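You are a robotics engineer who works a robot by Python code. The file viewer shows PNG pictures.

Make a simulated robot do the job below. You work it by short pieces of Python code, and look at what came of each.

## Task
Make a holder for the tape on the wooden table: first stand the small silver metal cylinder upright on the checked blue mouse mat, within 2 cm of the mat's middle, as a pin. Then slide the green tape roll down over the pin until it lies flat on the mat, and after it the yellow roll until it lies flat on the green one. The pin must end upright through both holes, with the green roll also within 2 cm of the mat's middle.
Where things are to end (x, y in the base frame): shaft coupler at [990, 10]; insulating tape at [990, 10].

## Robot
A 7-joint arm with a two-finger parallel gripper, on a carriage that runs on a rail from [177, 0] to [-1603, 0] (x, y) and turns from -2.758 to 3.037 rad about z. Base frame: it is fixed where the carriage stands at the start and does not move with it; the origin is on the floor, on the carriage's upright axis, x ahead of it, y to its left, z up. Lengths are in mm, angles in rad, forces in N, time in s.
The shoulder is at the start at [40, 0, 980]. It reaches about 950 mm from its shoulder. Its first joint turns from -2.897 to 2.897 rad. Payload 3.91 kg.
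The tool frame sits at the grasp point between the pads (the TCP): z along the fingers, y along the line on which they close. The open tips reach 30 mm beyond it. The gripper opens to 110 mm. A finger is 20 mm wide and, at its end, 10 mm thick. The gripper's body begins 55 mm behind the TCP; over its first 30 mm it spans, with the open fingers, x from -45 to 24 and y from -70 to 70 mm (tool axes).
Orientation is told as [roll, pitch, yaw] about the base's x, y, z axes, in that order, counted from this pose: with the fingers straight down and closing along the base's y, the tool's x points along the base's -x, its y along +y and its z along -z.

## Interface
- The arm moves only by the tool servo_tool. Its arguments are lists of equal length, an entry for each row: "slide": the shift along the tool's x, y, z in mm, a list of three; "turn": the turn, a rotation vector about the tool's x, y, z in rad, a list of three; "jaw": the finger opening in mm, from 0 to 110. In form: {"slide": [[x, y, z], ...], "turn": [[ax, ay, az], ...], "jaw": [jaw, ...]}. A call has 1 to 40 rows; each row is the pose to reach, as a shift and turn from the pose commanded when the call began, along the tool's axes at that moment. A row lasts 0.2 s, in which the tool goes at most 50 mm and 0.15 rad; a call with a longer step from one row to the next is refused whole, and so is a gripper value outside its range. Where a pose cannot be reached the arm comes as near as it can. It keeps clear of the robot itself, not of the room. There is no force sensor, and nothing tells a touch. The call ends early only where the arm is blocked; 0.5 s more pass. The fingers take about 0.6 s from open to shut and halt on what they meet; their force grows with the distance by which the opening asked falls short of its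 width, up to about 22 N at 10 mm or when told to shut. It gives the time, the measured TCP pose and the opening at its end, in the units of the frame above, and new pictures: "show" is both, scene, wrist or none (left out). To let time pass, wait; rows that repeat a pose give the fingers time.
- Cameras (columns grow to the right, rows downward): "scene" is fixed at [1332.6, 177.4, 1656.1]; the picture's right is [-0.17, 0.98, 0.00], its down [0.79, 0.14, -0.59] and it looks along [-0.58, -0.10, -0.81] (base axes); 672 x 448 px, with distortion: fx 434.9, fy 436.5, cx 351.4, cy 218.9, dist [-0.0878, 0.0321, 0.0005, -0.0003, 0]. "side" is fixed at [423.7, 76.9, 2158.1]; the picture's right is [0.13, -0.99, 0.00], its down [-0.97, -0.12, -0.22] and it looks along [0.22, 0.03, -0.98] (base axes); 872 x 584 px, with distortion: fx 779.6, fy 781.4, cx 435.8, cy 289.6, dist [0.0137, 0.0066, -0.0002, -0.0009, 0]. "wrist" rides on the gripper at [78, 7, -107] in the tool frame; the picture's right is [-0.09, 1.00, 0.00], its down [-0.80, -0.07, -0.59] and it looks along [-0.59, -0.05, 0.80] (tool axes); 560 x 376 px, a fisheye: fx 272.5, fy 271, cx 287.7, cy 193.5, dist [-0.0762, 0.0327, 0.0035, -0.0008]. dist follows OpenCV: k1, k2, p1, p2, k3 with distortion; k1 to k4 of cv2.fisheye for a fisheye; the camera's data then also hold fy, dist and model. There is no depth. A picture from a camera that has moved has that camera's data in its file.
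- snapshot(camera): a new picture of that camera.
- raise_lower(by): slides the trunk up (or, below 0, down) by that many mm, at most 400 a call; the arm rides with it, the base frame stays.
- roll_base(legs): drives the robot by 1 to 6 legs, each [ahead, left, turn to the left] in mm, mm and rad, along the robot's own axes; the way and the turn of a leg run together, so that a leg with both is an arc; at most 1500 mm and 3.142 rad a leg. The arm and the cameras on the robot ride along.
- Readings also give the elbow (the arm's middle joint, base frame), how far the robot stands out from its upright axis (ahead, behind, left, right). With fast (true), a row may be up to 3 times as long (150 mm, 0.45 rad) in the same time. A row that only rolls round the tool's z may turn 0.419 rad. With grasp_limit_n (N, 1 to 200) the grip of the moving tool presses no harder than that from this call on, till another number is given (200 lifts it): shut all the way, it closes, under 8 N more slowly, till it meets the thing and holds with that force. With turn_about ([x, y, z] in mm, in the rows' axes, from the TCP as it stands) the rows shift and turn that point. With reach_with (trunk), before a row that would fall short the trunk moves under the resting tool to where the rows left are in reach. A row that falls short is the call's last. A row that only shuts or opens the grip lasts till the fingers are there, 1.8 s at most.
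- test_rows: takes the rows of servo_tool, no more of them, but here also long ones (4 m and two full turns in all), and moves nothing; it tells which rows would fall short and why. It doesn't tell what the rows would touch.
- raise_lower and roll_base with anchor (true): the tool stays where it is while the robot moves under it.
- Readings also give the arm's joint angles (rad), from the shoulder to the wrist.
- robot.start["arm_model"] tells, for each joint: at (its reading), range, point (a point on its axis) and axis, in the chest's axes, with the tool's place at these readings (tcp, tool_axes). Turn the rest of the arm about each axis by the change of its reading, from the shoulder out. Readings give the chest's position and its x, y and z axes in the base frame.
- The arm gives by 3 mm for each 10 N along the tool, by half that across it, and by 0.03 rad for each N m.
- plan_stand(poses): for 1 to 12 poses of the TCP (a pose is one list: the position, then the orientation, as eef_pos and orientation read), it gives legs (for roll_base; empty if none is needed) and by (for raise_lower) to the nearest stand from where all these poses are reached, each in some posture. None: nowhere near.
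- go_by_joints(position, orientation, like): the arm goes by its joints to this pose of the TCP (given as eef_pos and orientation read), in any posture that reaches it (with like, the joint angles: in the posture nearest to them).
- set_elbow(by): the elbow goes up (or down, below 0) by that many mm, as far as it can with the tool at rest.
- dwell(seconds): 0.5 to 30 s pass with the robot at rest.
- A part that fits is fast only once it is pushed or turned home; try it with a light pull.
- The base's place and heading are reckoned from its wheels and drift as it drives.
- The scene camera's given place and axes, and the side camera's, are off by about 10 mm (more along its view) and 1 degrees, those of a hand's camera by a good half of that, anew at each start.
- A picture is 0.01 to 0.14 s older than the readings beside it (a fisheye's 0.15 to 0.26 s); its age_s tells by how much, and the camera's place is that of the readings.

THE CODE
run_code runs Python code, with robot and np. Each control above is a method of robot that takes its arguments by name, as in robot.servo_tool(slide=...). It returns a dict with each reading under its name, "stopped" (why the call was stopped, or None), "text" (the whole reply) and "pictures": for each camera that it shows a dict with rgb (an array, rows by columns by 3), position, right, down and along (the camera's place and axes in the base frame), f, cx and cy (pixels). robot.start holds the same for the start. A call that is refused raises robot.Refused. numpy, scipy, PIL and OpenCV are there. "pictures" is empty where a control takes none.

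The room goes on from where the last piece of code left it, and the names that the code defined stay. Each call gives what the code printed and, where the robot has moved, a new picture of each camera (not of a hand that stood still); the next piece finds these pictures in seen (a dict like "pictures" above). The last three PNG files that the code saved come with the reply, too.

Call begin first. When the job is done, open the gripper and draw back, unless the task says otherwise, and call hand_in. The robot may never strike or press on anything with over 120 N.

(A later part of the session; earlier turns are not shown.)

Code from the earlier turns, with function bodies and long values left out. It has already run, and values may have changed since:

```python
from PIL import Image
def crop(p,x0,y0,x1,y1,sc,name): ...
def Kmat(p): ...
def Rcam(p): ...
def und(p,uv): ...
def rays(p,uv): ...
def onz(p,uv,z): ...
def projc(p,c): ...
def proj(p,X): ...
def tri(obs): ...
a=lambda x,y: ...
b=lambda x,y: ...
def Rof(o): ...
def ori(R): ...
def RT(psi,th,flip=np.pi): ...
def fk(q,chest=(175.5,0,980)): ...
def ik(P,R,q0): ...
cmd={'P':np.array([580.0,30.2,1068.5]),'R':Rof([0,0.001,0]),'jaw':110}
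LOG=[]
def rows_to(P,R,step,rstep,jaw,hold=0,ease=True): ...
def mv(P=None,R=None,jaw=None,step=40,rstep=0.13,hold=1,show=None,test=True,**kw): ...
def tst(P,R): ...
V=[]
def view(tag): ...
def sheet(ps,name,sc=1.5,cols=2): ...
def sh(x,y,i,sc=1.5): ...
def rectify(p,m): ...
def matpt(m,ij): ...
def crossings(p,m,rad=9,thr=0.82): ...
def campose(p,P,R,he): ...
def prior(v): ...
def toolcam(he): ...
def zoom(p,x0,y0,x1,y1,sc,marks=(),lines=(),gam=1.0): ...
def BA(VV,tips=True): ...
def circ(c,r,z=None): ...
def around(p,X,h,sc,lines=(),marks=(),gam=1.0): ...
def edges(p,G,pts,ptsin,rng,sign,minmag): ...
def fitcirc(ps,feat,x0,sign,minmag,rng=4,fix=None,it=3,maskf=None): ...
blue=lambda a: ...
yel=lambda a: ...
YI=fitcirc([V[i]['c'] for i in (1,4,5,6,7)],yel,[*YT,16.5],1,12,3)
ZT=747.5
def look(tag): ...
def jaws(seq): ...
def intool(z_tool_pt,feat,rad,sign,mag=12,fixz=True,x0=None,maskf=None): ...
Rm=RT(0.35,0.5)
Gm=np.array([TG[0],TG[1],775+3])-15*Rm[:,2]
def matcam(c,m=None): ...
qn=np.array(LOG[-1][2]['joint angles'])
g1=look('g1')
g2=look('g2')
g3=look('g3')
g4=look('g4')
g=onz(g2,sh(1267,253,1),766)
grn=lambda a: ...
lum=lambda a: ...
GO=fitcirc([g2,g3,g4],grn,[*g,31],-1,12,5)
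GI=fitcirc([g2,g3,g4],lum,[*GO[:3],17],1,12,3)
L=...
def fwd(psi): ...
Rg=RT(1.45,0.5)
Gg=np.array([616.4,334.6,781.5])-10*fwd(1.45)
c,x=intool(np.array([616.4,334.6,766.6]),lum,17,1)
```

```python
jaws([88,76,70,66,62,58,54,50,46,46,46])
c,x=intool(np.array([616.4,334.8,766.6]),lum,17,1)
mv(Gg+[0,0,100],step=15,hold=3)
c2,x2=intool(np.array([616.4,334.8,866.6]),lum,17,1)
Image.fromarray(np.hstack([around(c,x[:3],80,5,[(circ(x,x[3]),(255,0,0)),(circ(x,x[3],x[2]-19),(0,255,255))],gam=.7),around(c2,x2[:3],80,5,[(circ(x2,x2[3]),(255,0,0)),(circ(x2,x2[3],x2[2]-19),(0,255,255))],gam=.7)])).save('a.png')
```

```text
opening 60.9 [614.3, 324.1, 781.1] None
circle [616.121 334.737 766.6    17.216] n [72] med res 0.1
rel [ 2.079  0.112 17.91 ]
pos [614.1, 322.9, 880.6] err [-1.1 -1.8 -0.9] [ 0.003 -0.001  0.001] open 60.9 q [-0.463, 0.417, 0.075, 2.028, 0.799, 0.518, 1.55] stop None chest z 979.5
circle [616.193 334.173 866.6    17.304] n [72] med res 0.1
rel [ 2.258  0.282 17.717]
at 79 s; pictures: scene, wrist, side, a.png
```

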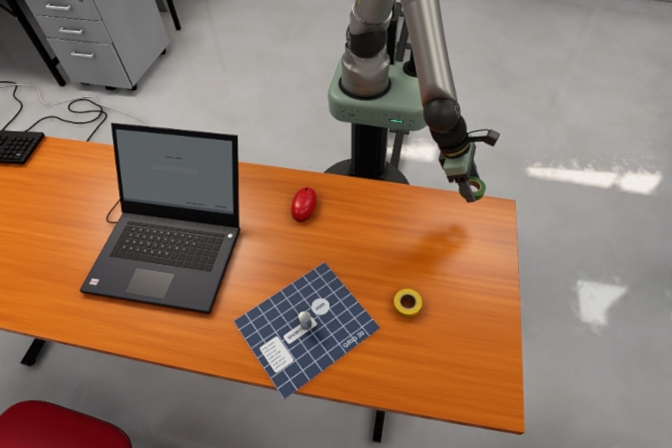

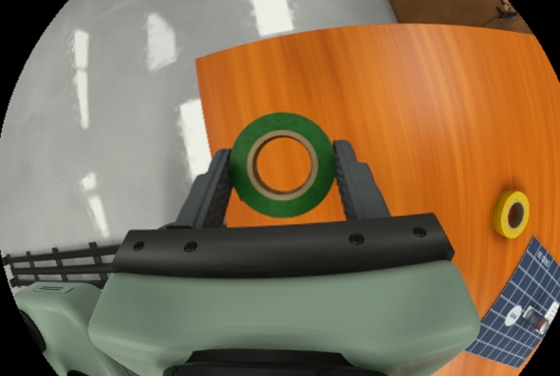

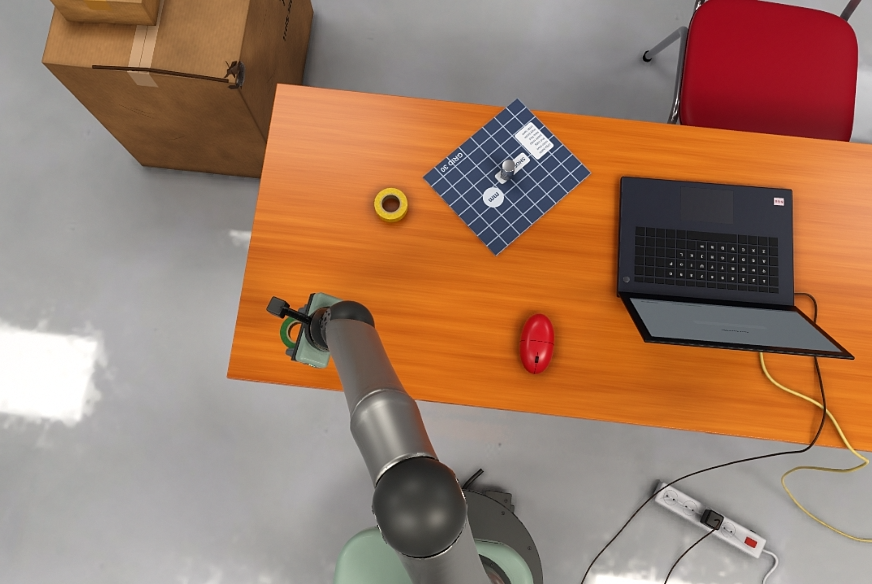

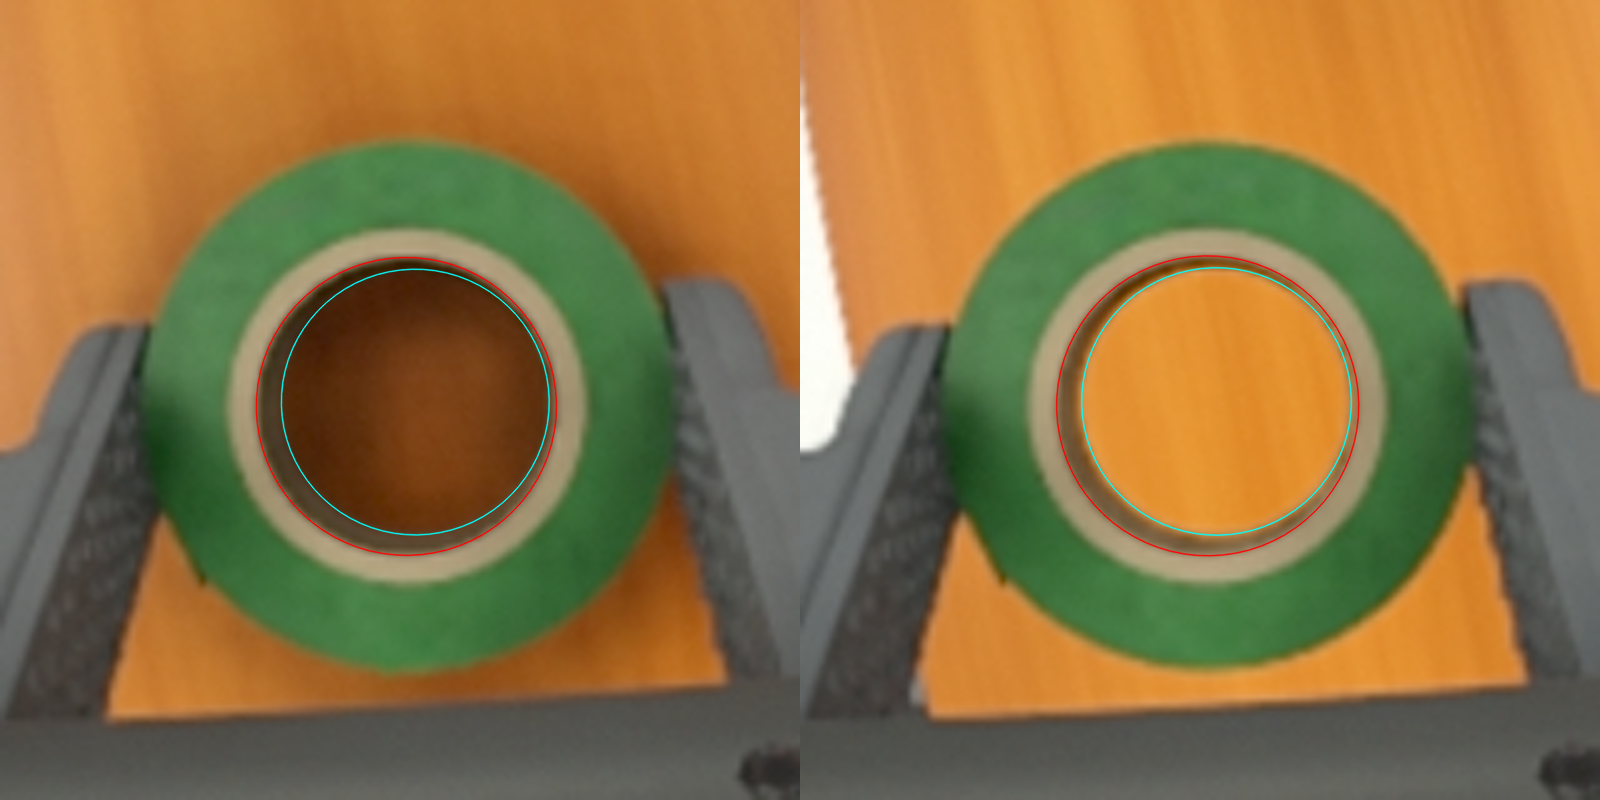

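```python
rel=np.array([2.1,0.2,17.9])
PM=np.array([987.05,9.8,795.])
def tcp_for(top,R=Rm): return np.array(top,float)-R@rel
mv([800,200,890],RT(0.85,0.5),step=35,hold=0)
mv(tcp_for([PM[0],PM[1],PM[2]+19+50]),Rm,step=30,hold=1)
mv(tcp_for([PM[0],PM[1],PM[2]+19+12]),Rm,step=12,hold=3)
def align_check(name='a.png'):
    c=look('al');P,R=prior(V[-1]);top=P+R@rel
    x=fitcirc([c],lum,[*top,17.1],1,10,3,fix={2:top[2]});print('rel',R.T@(x[:3]-P));matcam(c)
    L=[(circ(x,x[3]),(255,0,0)),(circ(x,x[3],x[2]-19),(0,255,255)),(circ(PM,12.5),(255,0,255))]
    Image.fromarray(np.hstack([around(c,x[:3],55,7,gam=.7),around(c,x[:3],55,7,L,gam=.7)])).save(name);return c,x
c,x=align_check()
```

```text
pos [798.1, 200.1, 890.0] err [-1.9  0.1  0. ] [-0.    -0.002  0.002] open 60.9 q [-0.38, 0.581, -0.192, 1.716, 0.777, 0.56, 1.922] stop None chest z 979.5
pos [975.5, 6.4, 877.6] err [-1.7 -0.  -1.1] [ 0.001 -0.003  0.003] open 60.9 q [-0.168, 0.967, -0.426, 1.079, 0.768, 0.777, 2.327] stop None chest z 979.5
pos [977.0, 7.2, 841.2] err [-0.2  0.8  0.5] [ 0.001 -0.003  0.003] open 60.9 q [-0.157, 1.007, -0.394, 1.101, 0.792, 0.714, 2.286] stop None chest z 979.5
circle [987.052  10.21  826.265  17.311] n [71] med res 0.16
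rel [ 2.165  0.231 17.935]
mat check n 19 offset [0.693 0.069 0.   ] spread [0.104 0.117 0.   ]
at 88 s; pictures: scene, wrist, side, a.png
```

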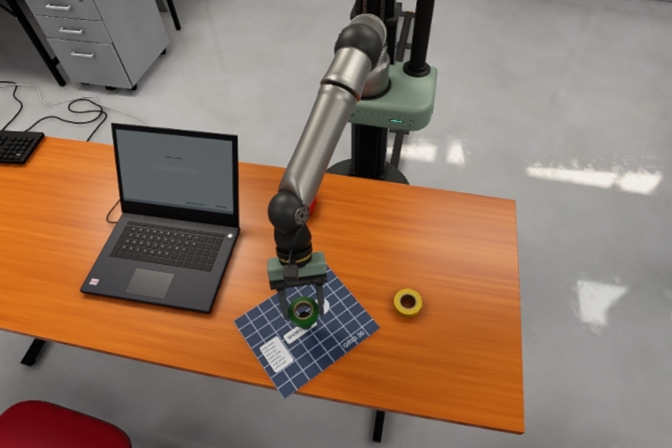

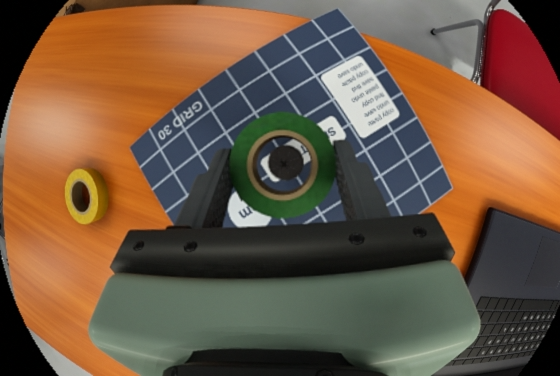

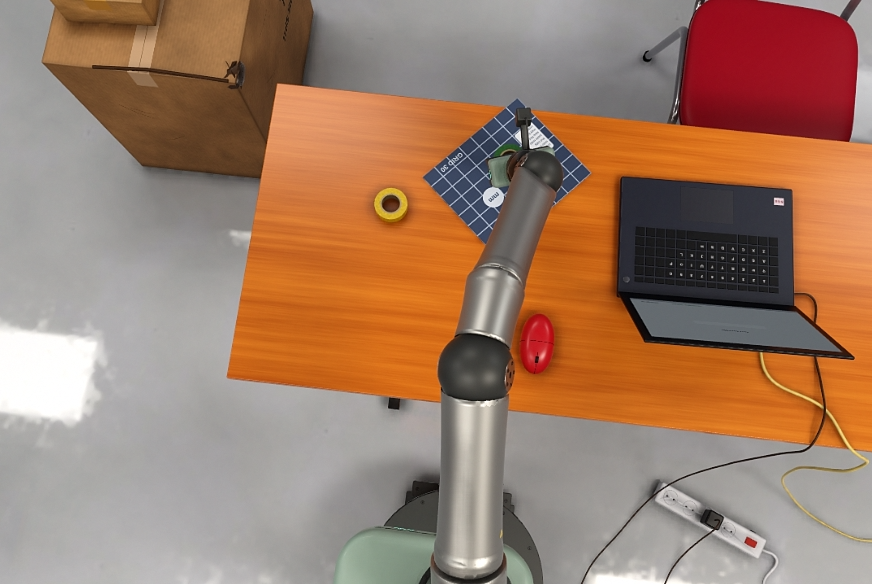

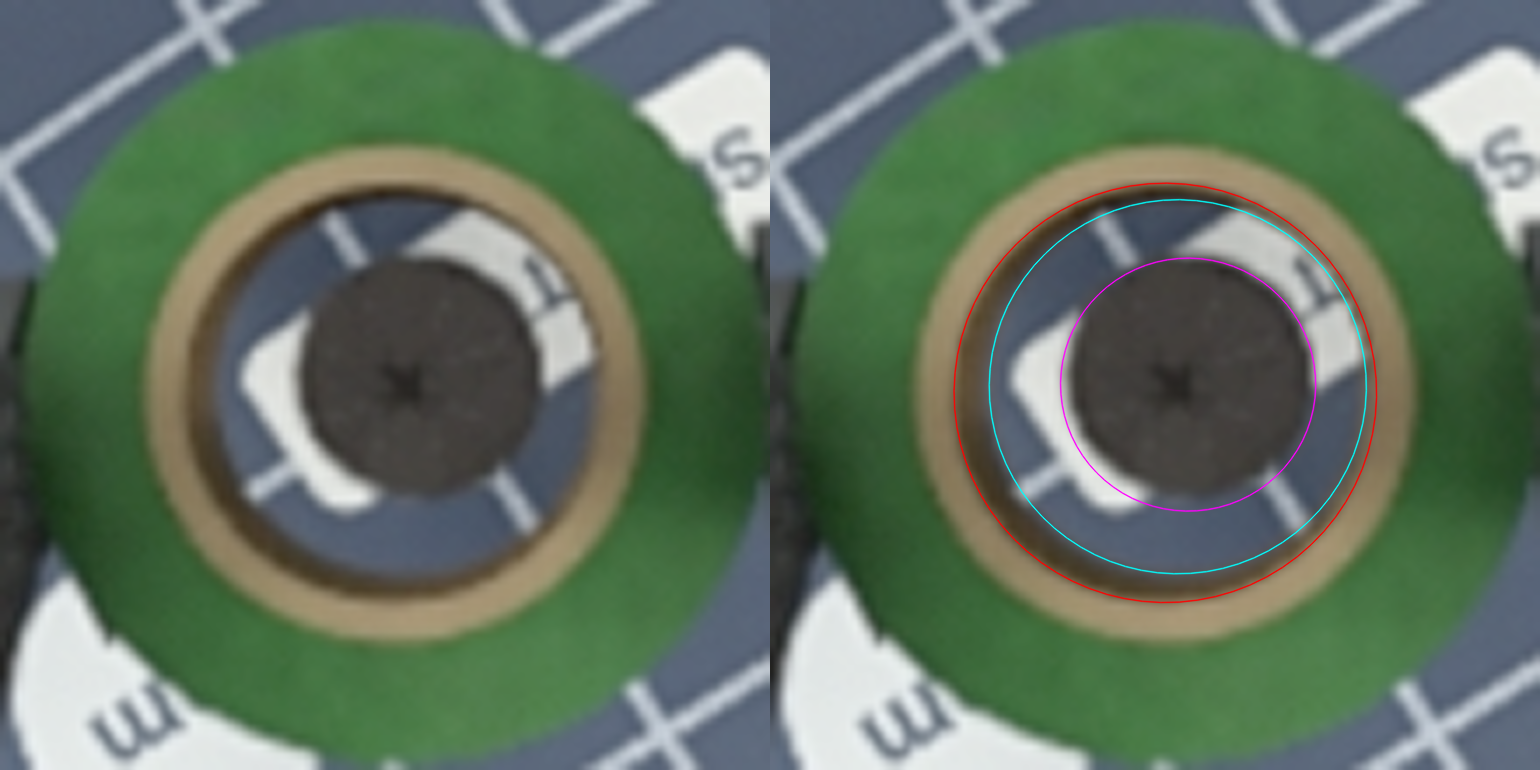

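```python
AIM=np.array([987.7,9.6])
mv(tcp_for([*AIM,797]),step=5,hold=3)
c,x=align_check()
```

```text
pos [976.3, 5.1, 811.7] err [-1.5 -1.1 -0. ] [ 0.001 -0.003  0.003] open 60.9 q [-0.145, 1.045, -0.37, 1.105, 0.812, 0.67, 2.257] stop None chest z 979.5
circle [987.025   9.038 797.015  17.279] n [72] med res 0.1
rel [ 2.156  0.251 17.931]
mat check n 18 offset [ 0.14  -0.489  0.   ] spread [0.085 0.138 0.   ]
at 91 s; pictures: scene, wrist, side, a.png
```

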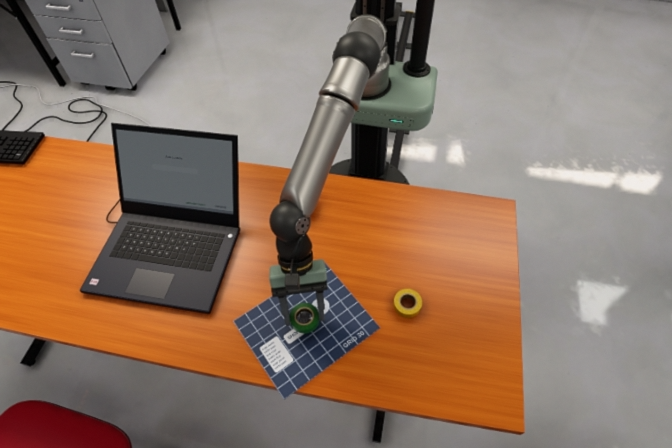

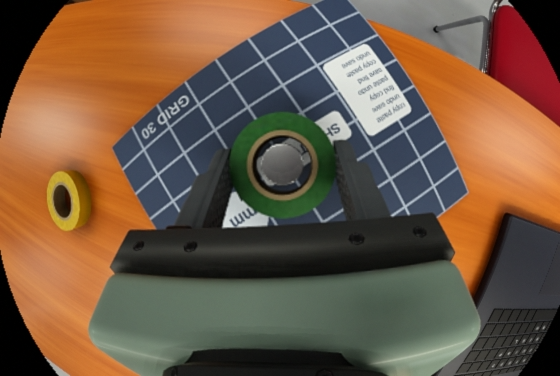

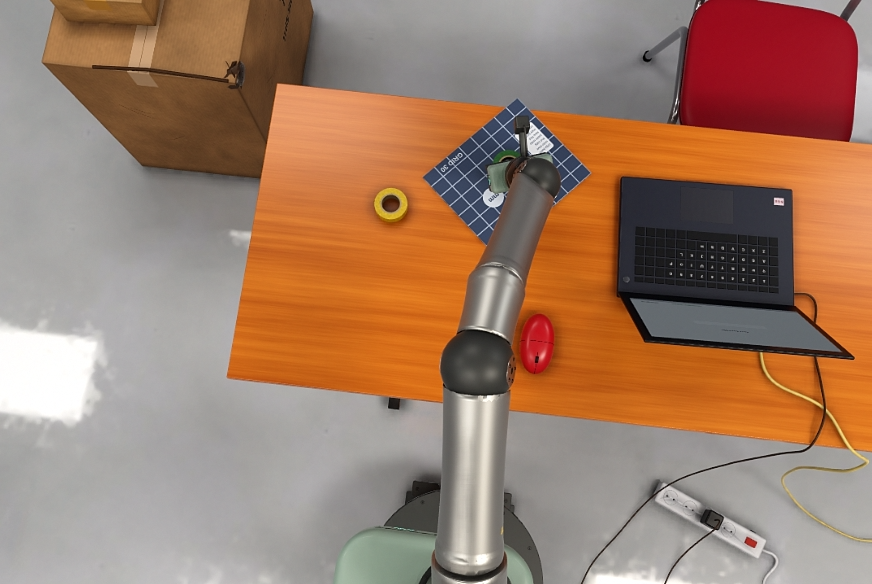

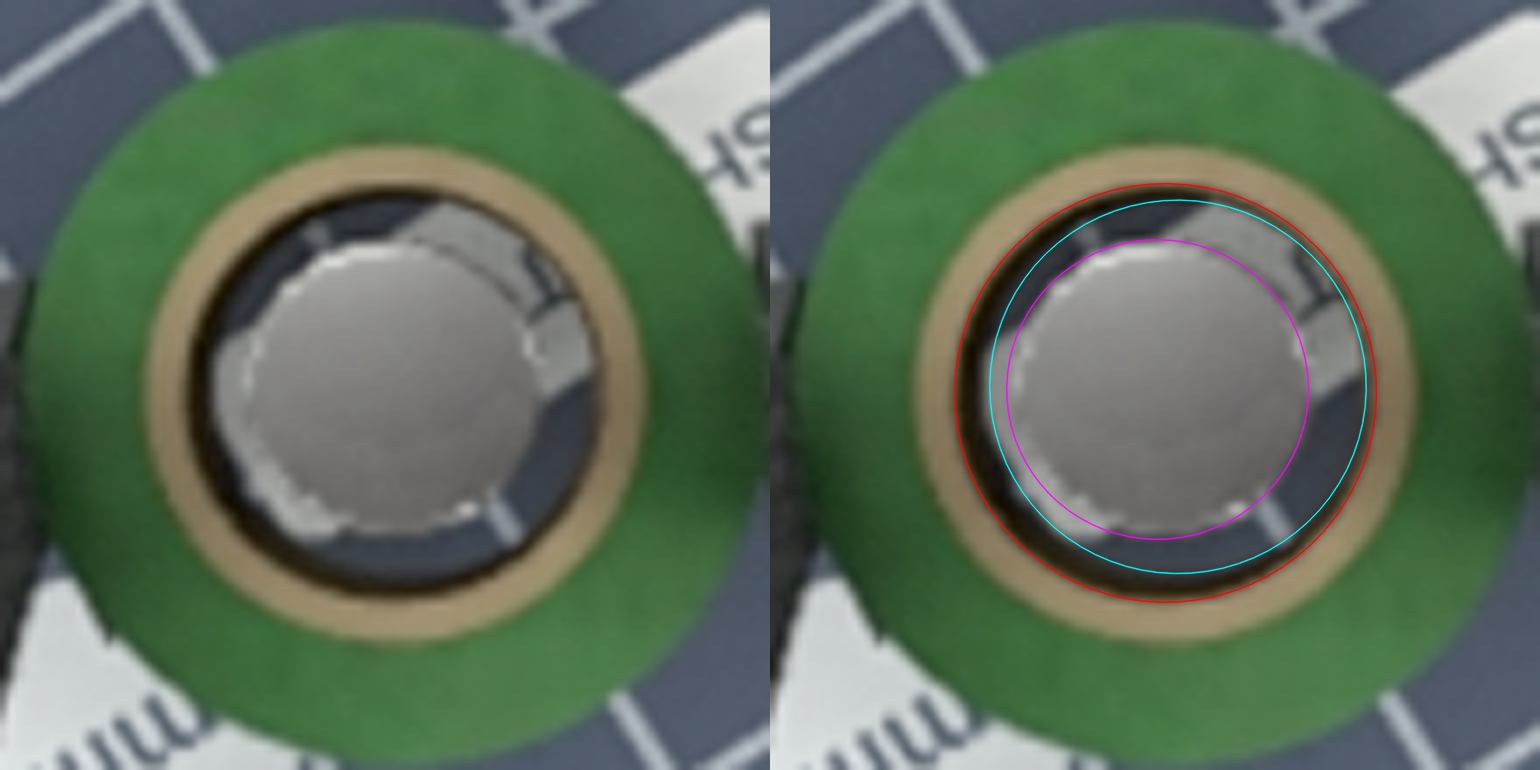

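```python
AIM=np.array([987.7,9.9])
mv(tcp_for([*AIM,773]),step=5,hold=0)
mv(tcp_for([*AIM,769.0]),step=1.5,hold=3)
c,x=align_check('a.png')
jaws([50,54,57,60,63,67,74,84,95,95,95])
mv(cmd['P']+[0,0,80],step=15,hold=3)
c=look('gdone');matcam(c)
GM=fitcirc([c],lum,[*AIM,769.5,17.1],1,10,3,fix={2:769.5})
Image.fromarray(around(c,GM[:3],70,6,[(circ(GM,GM[3]),(255,0,0)),(circ(PM,12.5),(255,0,255))])).save('b.png')
```

```text
pos [976.7, 6.8, 787.7] err [-1.1  0.3 -0. ] [ 0.001 -0.003  0.003] open 60.9 q [-0.136, 1.08, -0.349, 1.103, 0.826, 0.635, 2.236] stop None chest z 979.5
pos [976.2, 7.4, 783.2] err [-1.6  0.9 -0.5] [ 0.001 -0.003  0.003] open 60.9 q [-0.134, 1.086, -0.347, 1.103, 0.827, 0.632, 2.232] stop None chest z 979.5
circle [986.779  10.491 768.765  17.304] n [72] med res 0.2
rel [ 2.041  0.04  17.868]
mat check n 17 offset [-0.236 -0.169  0.   ] spread [0.146 0.163 0.   ]
opening 95.2 [976.3, 7.5, 783.2] None
pos [976.7, 6.8, 864.6] err [-1.1  0.3  0.9] [ 0.001 -0.003  0.003] open 95.2 q [-0.162, 0.981, -0.408, 1.089, 0.773, 0.75, 2.313] stop None chest z 979.5
mat check n 19 offset [ 0.513 -0.005  0.   ] spread [0.131 0.133 0.   ]
circle [987.656  10.566 769.5    17.075] n [72] med res 0.1
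at 100 s; pictures: scene, wrist, side, a.png, b.png
```

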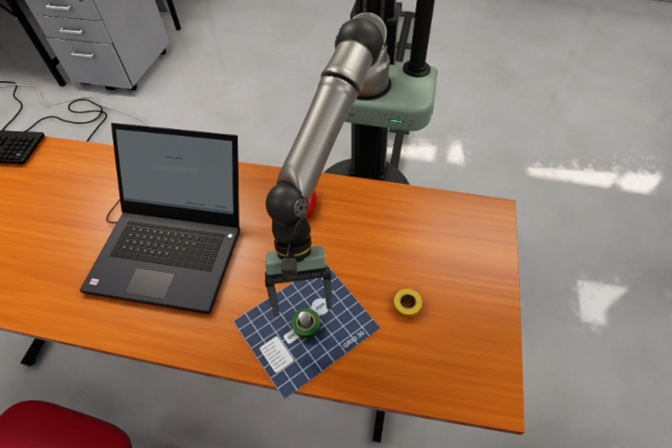

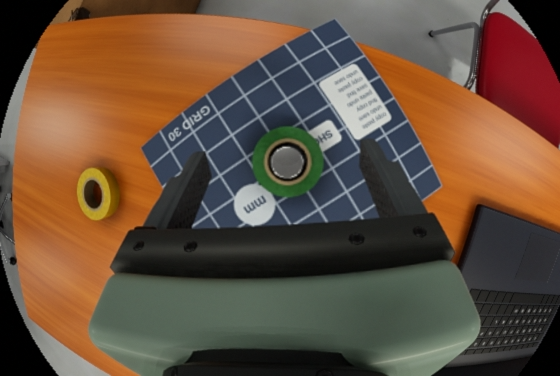

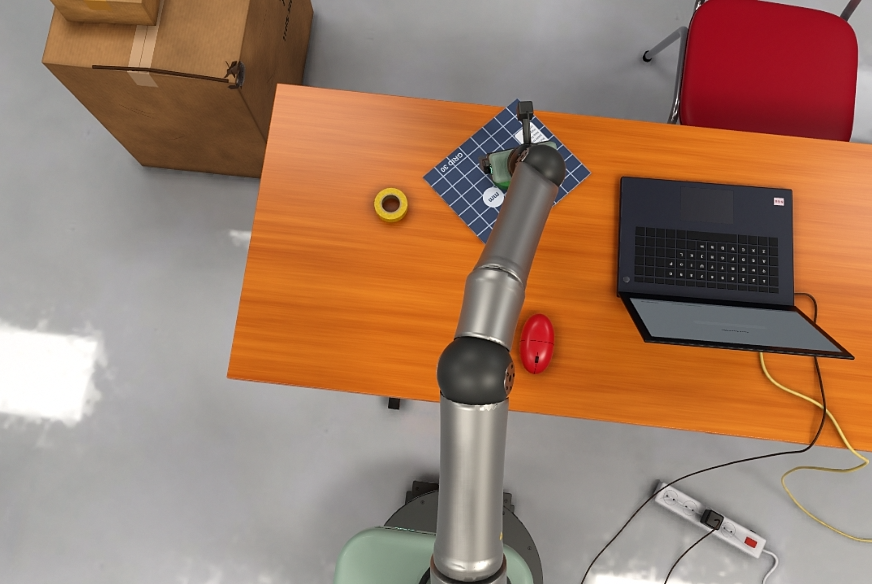

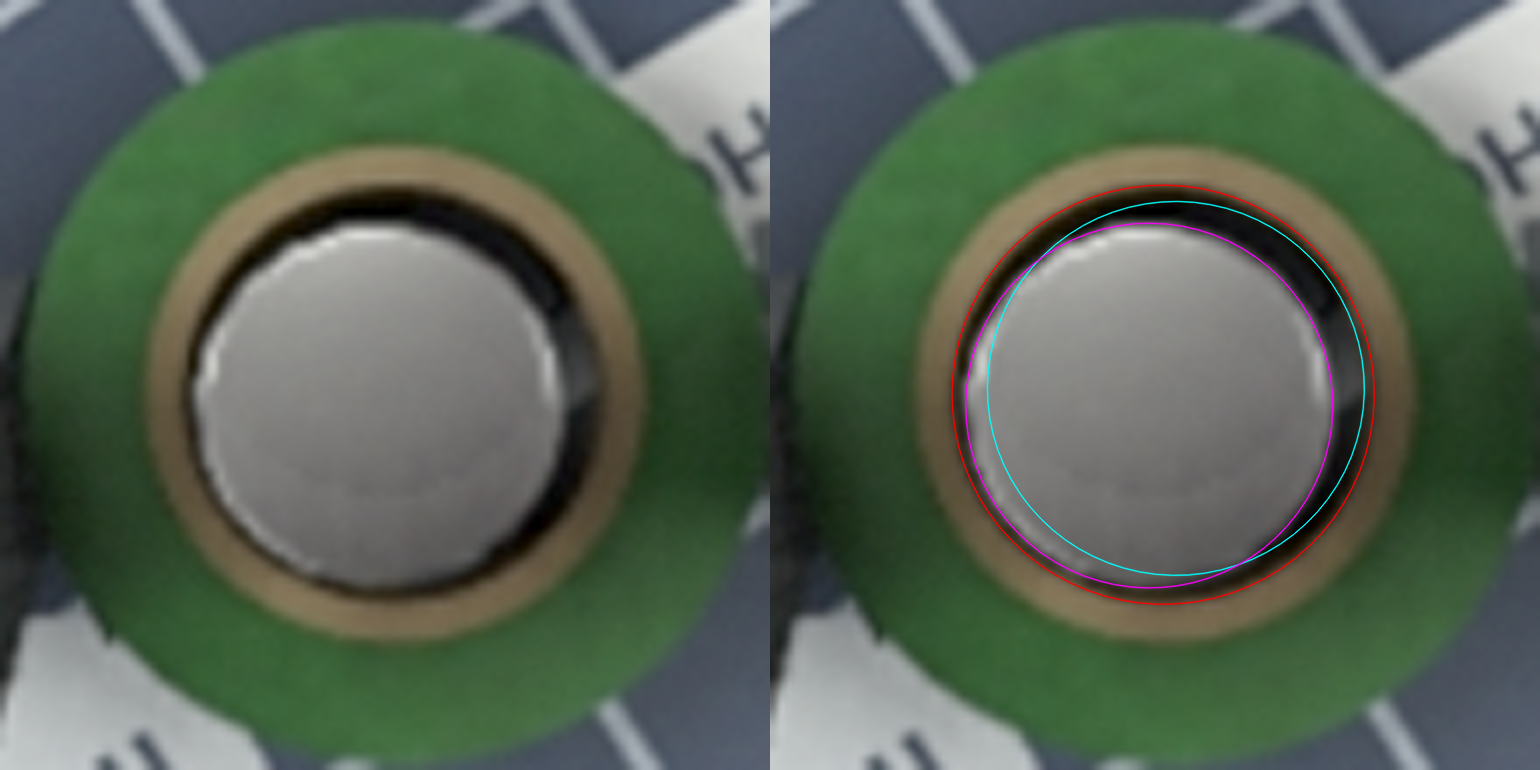

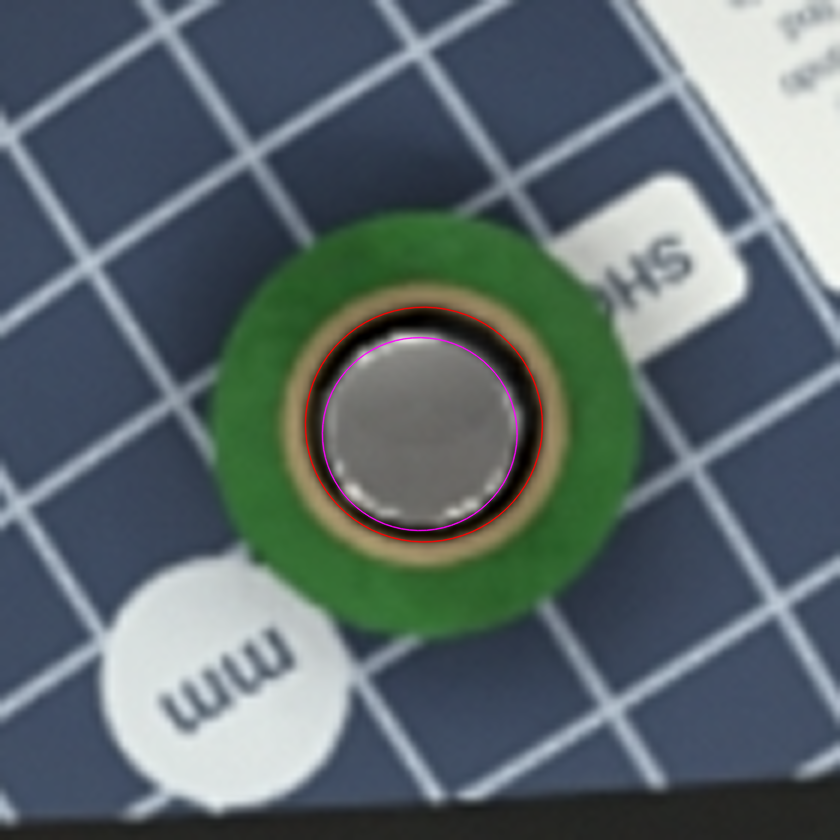

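```python
Ry=RT(0.75,0.5)
Gy=np.array([895.4,221.6,781.5])-10*fwd(0.75)
mv(Gy+[0,0,90],Ry,jaw=98,step=35)
mv(Gy+[0,0,35],step=15,hold=3);c=look('y1')
x=fitcirc([c],lum,YI,1,12,4,fix={2:766.5})
Image.fromarray(around(c,x[:3],110,4,[(circ(x,x[3]),(255,0,0))])).save('a.png')
```

```text
pos [886.5, 214.7, 872.1] err [-1.6 -0.1  0.6] [ 0.    -0.004 -0.002] open 98.3 q [-0.407, 0.808, -0.267, 1.363, 0.733, 0.651, 2.133] stop None chest z 979.5
pos [887.3, 214.6, 816.5] err [-0.8 -0.2  0. ] [ 0.    -0.004 -0.002] open 98.3 q [-0.37, 0.883, -0.209, 1.382, 0.782, 0.559, 2.056] stop None chest z 979.5
circle [894.931 221.981 766.5    17.144] n [72] med res 0.1
at 105 s; pictures: scene, wrist, side, a.png
```

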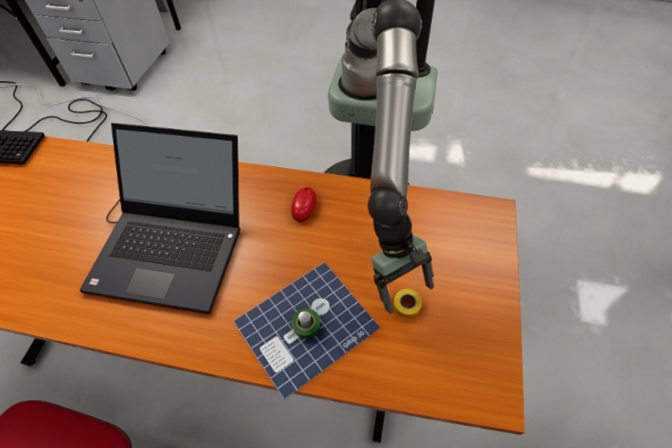

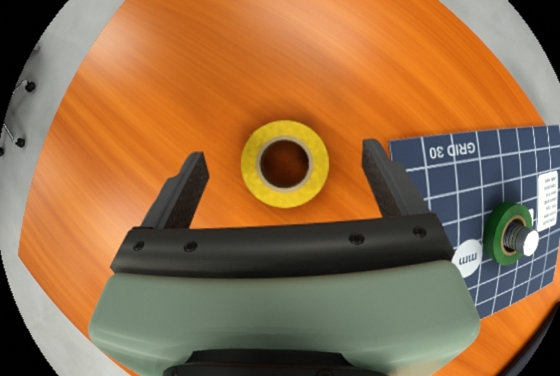

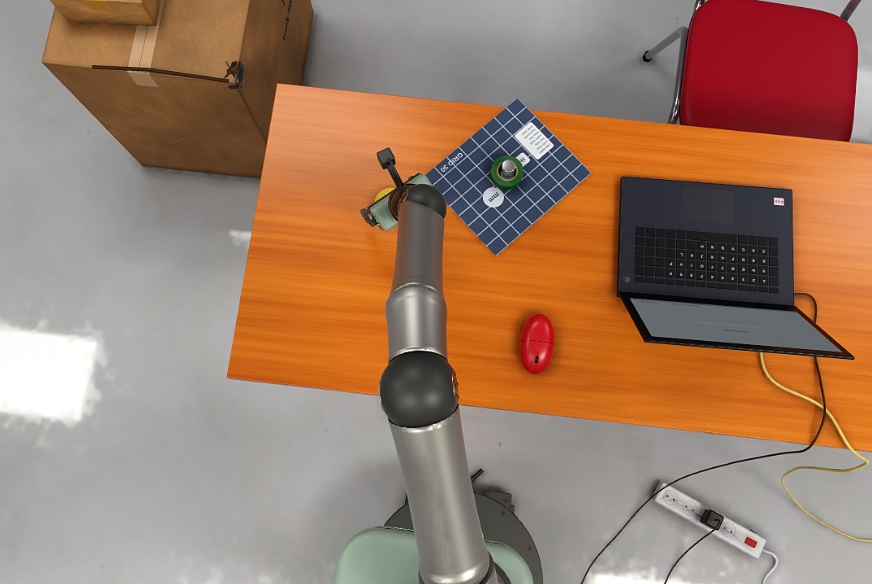

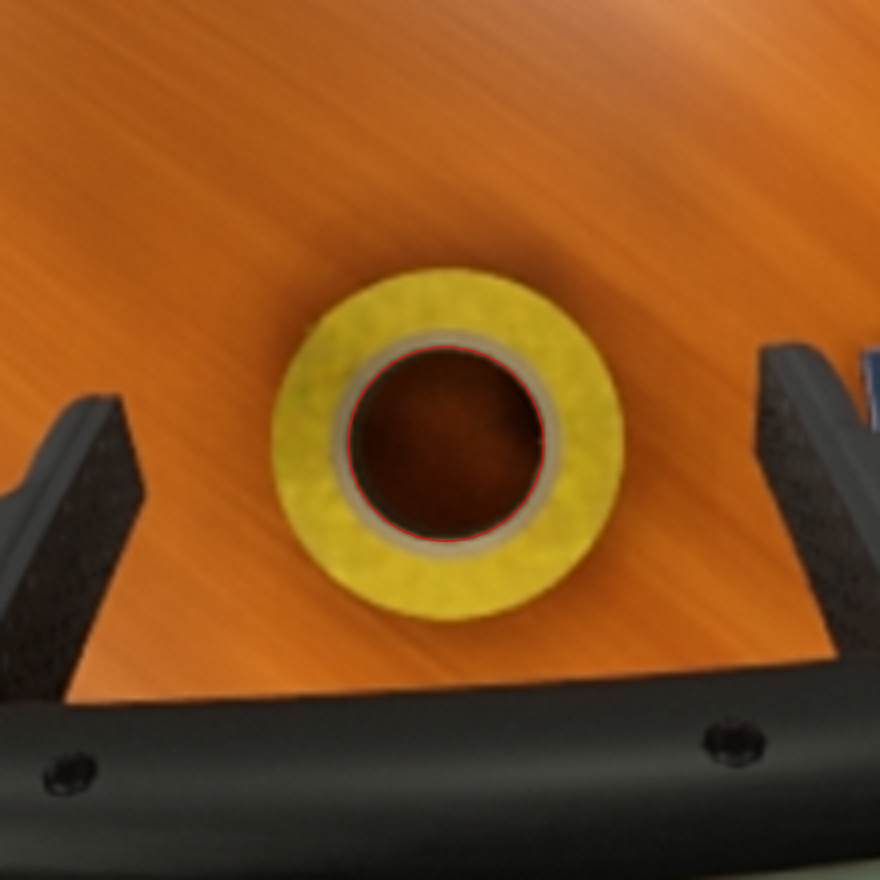

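```python
Gy=np.array([895.3,221.9,781.5])-10*fwd(0.75)
mv(Gy,step=7,hold=3)
c,x=intool(np.array([895.3,221.9,766.5]),lum,17,1)
assert np.linalg.norm(x[:2]-[895.3,221.9])<2 and abs(x[3]-17.1)<0.6
jaws([88,76,70,66,62,58,54,50,46,46,46])
c,x=intool(np.array([895.3,221.9,766.5]),lum,17,1)
mv(Gy+[0,0,95],step=15,hold=3)
c2,x2=intool(np.array([895.3,221.9,861.5]),lum,17,1)
Image.fromarray(np.hstack([around(c,x[:3],80,5,[(circ(x,x[3]),(255,0,0)),(circ(x,x[3],x[2]-19),(0,255,255))],gam=.7),around(c2,x2[:3],80,5,[(circ(x2,x2[3]),(255,0,0)),(circ(x2,x2[3],x2[2]-19),(0,255,255))],gam=.7)])).save('a.png')
```

```text
pos [887.8, 214.0, 781.8] err [-0.2 -1.1  0.3] [ 0.    -0.004 -0.002] open 98.3 q [-0.347, 0.937, -0.171, 1.382, 0.812, 0.503, 2.009] stop None chest z 979.5
circle [895.339 220.97  766.5    17.201] n [72] med res 0.1
rel [ 1.338  0.344 18.011]
opening 59.1 [887.8, 214.1, 781.8] None
circle [895.139 221.174 766.5    17.18 ] n [72] med res 0.1
rel [ 1.301  0.095 17.991]
pos [886.5, 216.7, 876.3] err [-1.5  1.6 -0.2] [ 0.    -0.004 -0.002] open 59.1 q [-0.41, 0.803, -0.272, 1.363, 0.73, 0.658, 2.14] stop None chest z 979.5
circle [894.706 222.382 861.5    17.288] n [72] med res 0.12
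rel [ 1.505  0.31  17.818]
at 114 s; pictures: scene, wrist, side, a.png
```

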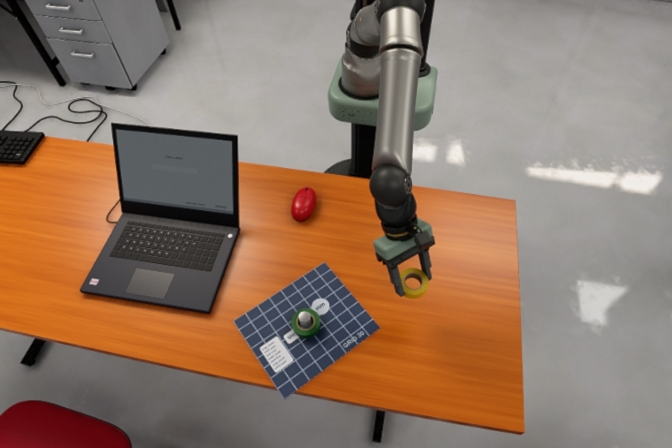

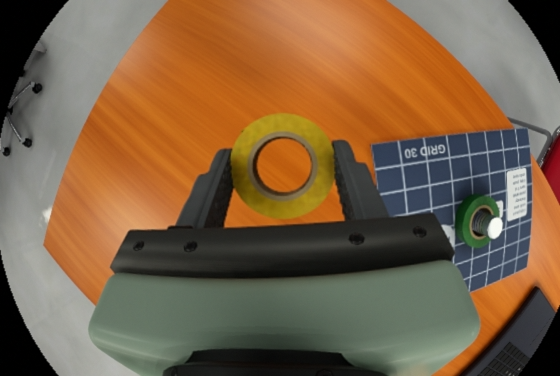

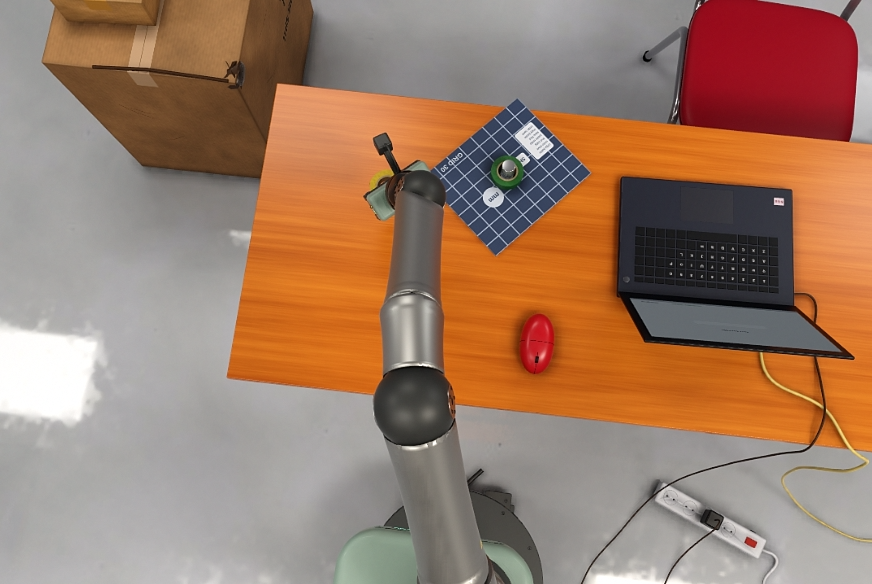

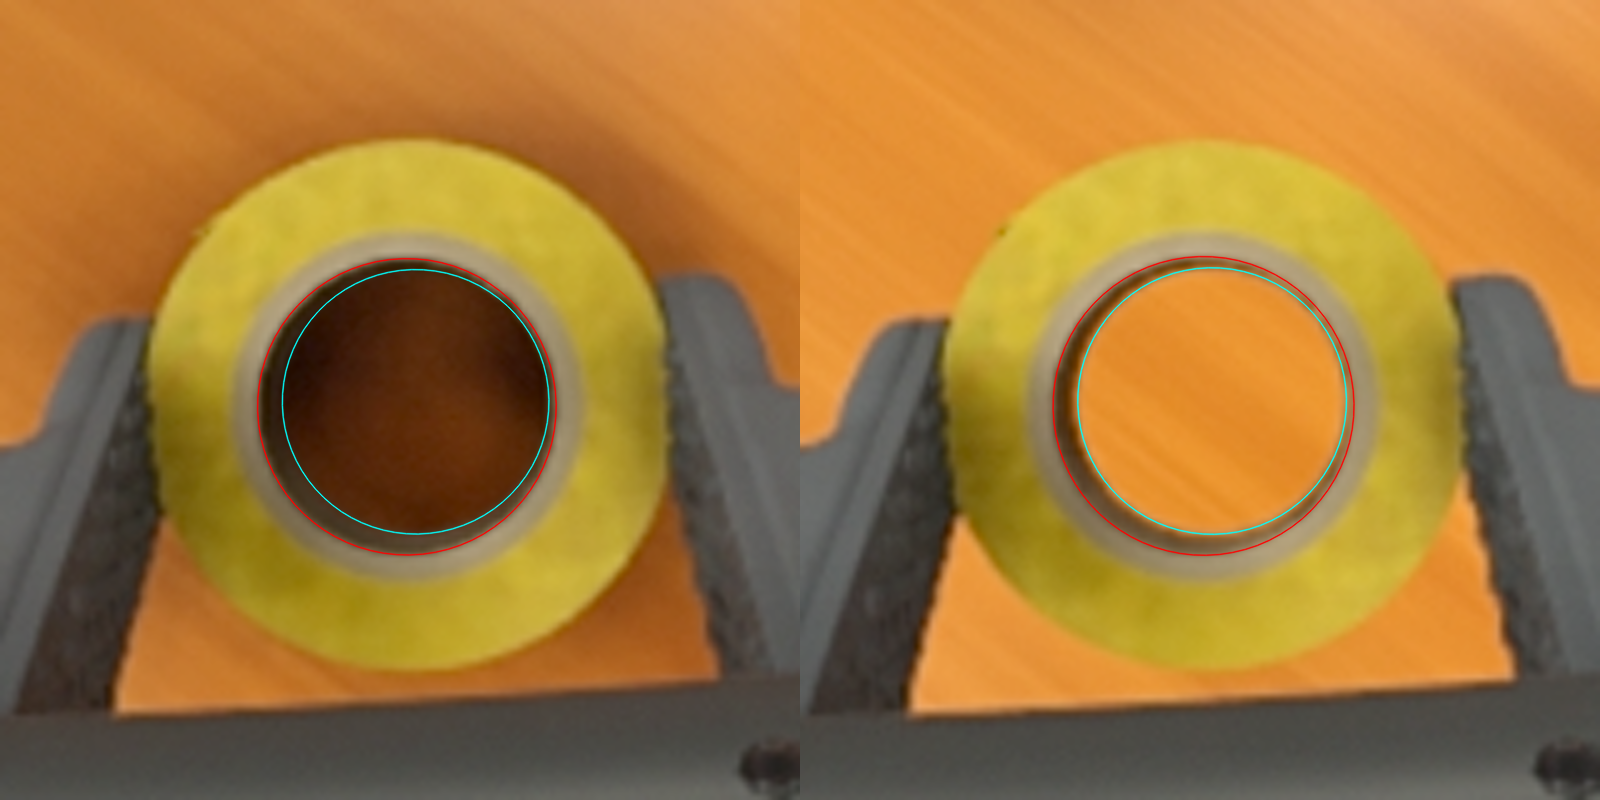

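```python
rel=np.array([1.4,0.2,17.9])
AIM=np.array([987.6,9.9])
mv(tcp_for([*AIM,PM[2]+19+48]),Rm,step=30,hold=1)
mv(tcp_for([*AIM,PM[2]+19+12]),Rm,step=12,hold=3)
c,x=align_check()
```

```text
pos [977.7, 7.8, 878.1] err [-0.6  1.1  1.1] [-0.003 -0.004  0.001] open 59.1 q [-0.162, 0.97, -0.414, 1.07, 0.754, 0.777, 2.335] stop None chest z 979.5
pos [977.0, 6.5, 841.7] err [-1.3 -0.2  0.7] [-0.    -0.001  0.003] open 59.1 q [-0.15, 1.011, -0.384, 1.091, 0.777, 0.716, 2.297] stop None chest z 979.5
circle [987.012   9.765 826.336  17.27 ] n [72] med res 0.1
rel [ 1.443  0.255 17.924]
mat check n 19 offset [-0.053  0.135  0.   ] spread [0.096 0.186 0.   ]
at 119 s; pictures: scene, wrist, side, a.png
```

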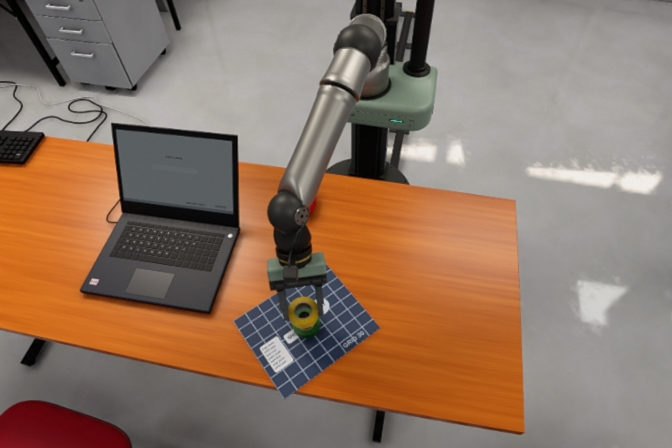

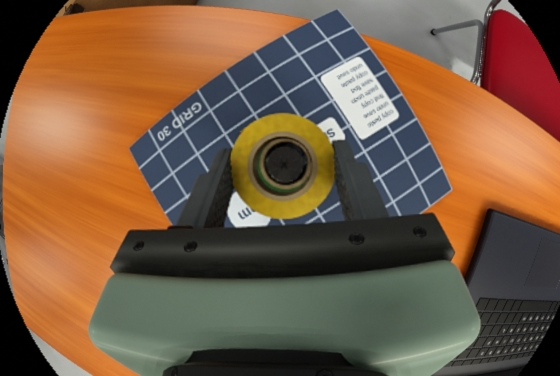

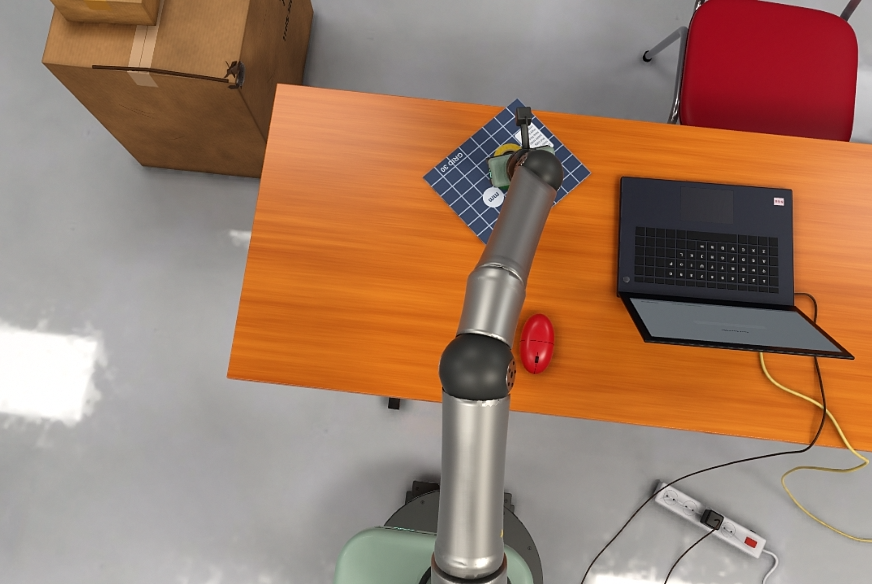

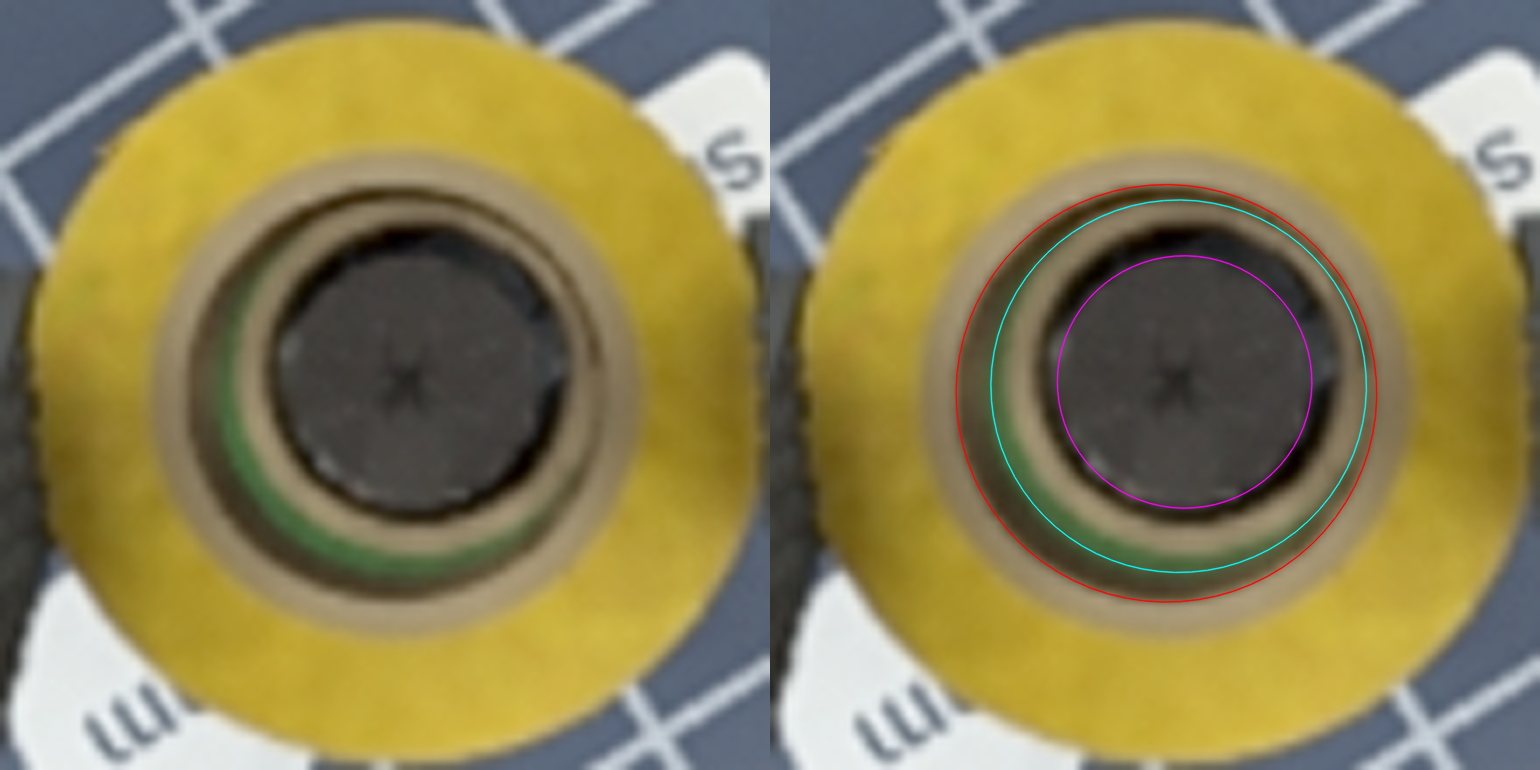

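```python
AIM=np.array([987.6,10.2])
mv(tcp_for([*AIM,793]),step=5,hold=0)
mv(tcp_for([*AIM,788.0]),step=1.5,hold=3)
c,x=align_check()
```

```text
pos [977.6, 7.3, 808.7] err [-0.7  0.3  0.7] [ 0.    -0.003  0.004] open 59.1 q [-0.14, 1.051, -0.356, 1.103, 0.798, 0.663, 2.262] stop None chest z 979.5
pos [978.9, 5.9, 804.8] err [ 0.6 -1.1  1.8] [ 0.    -0.003  0.004] open 59.1 q [-0.136, 1.058, -0.353, 1.101, 0.801, 0.658, 2.257] stop None chest z 979.5
circle [987.904   9.692 788.896  17.179] n [72] med res 0.1
rel [ 1.406  0.167 17.903]
mat check n 17 offset [ 1.145 -0.25   0.   ] spread [0.076 0.16  0.   ]
at 124 s; pictures: scene, wrist, side, a.png
```

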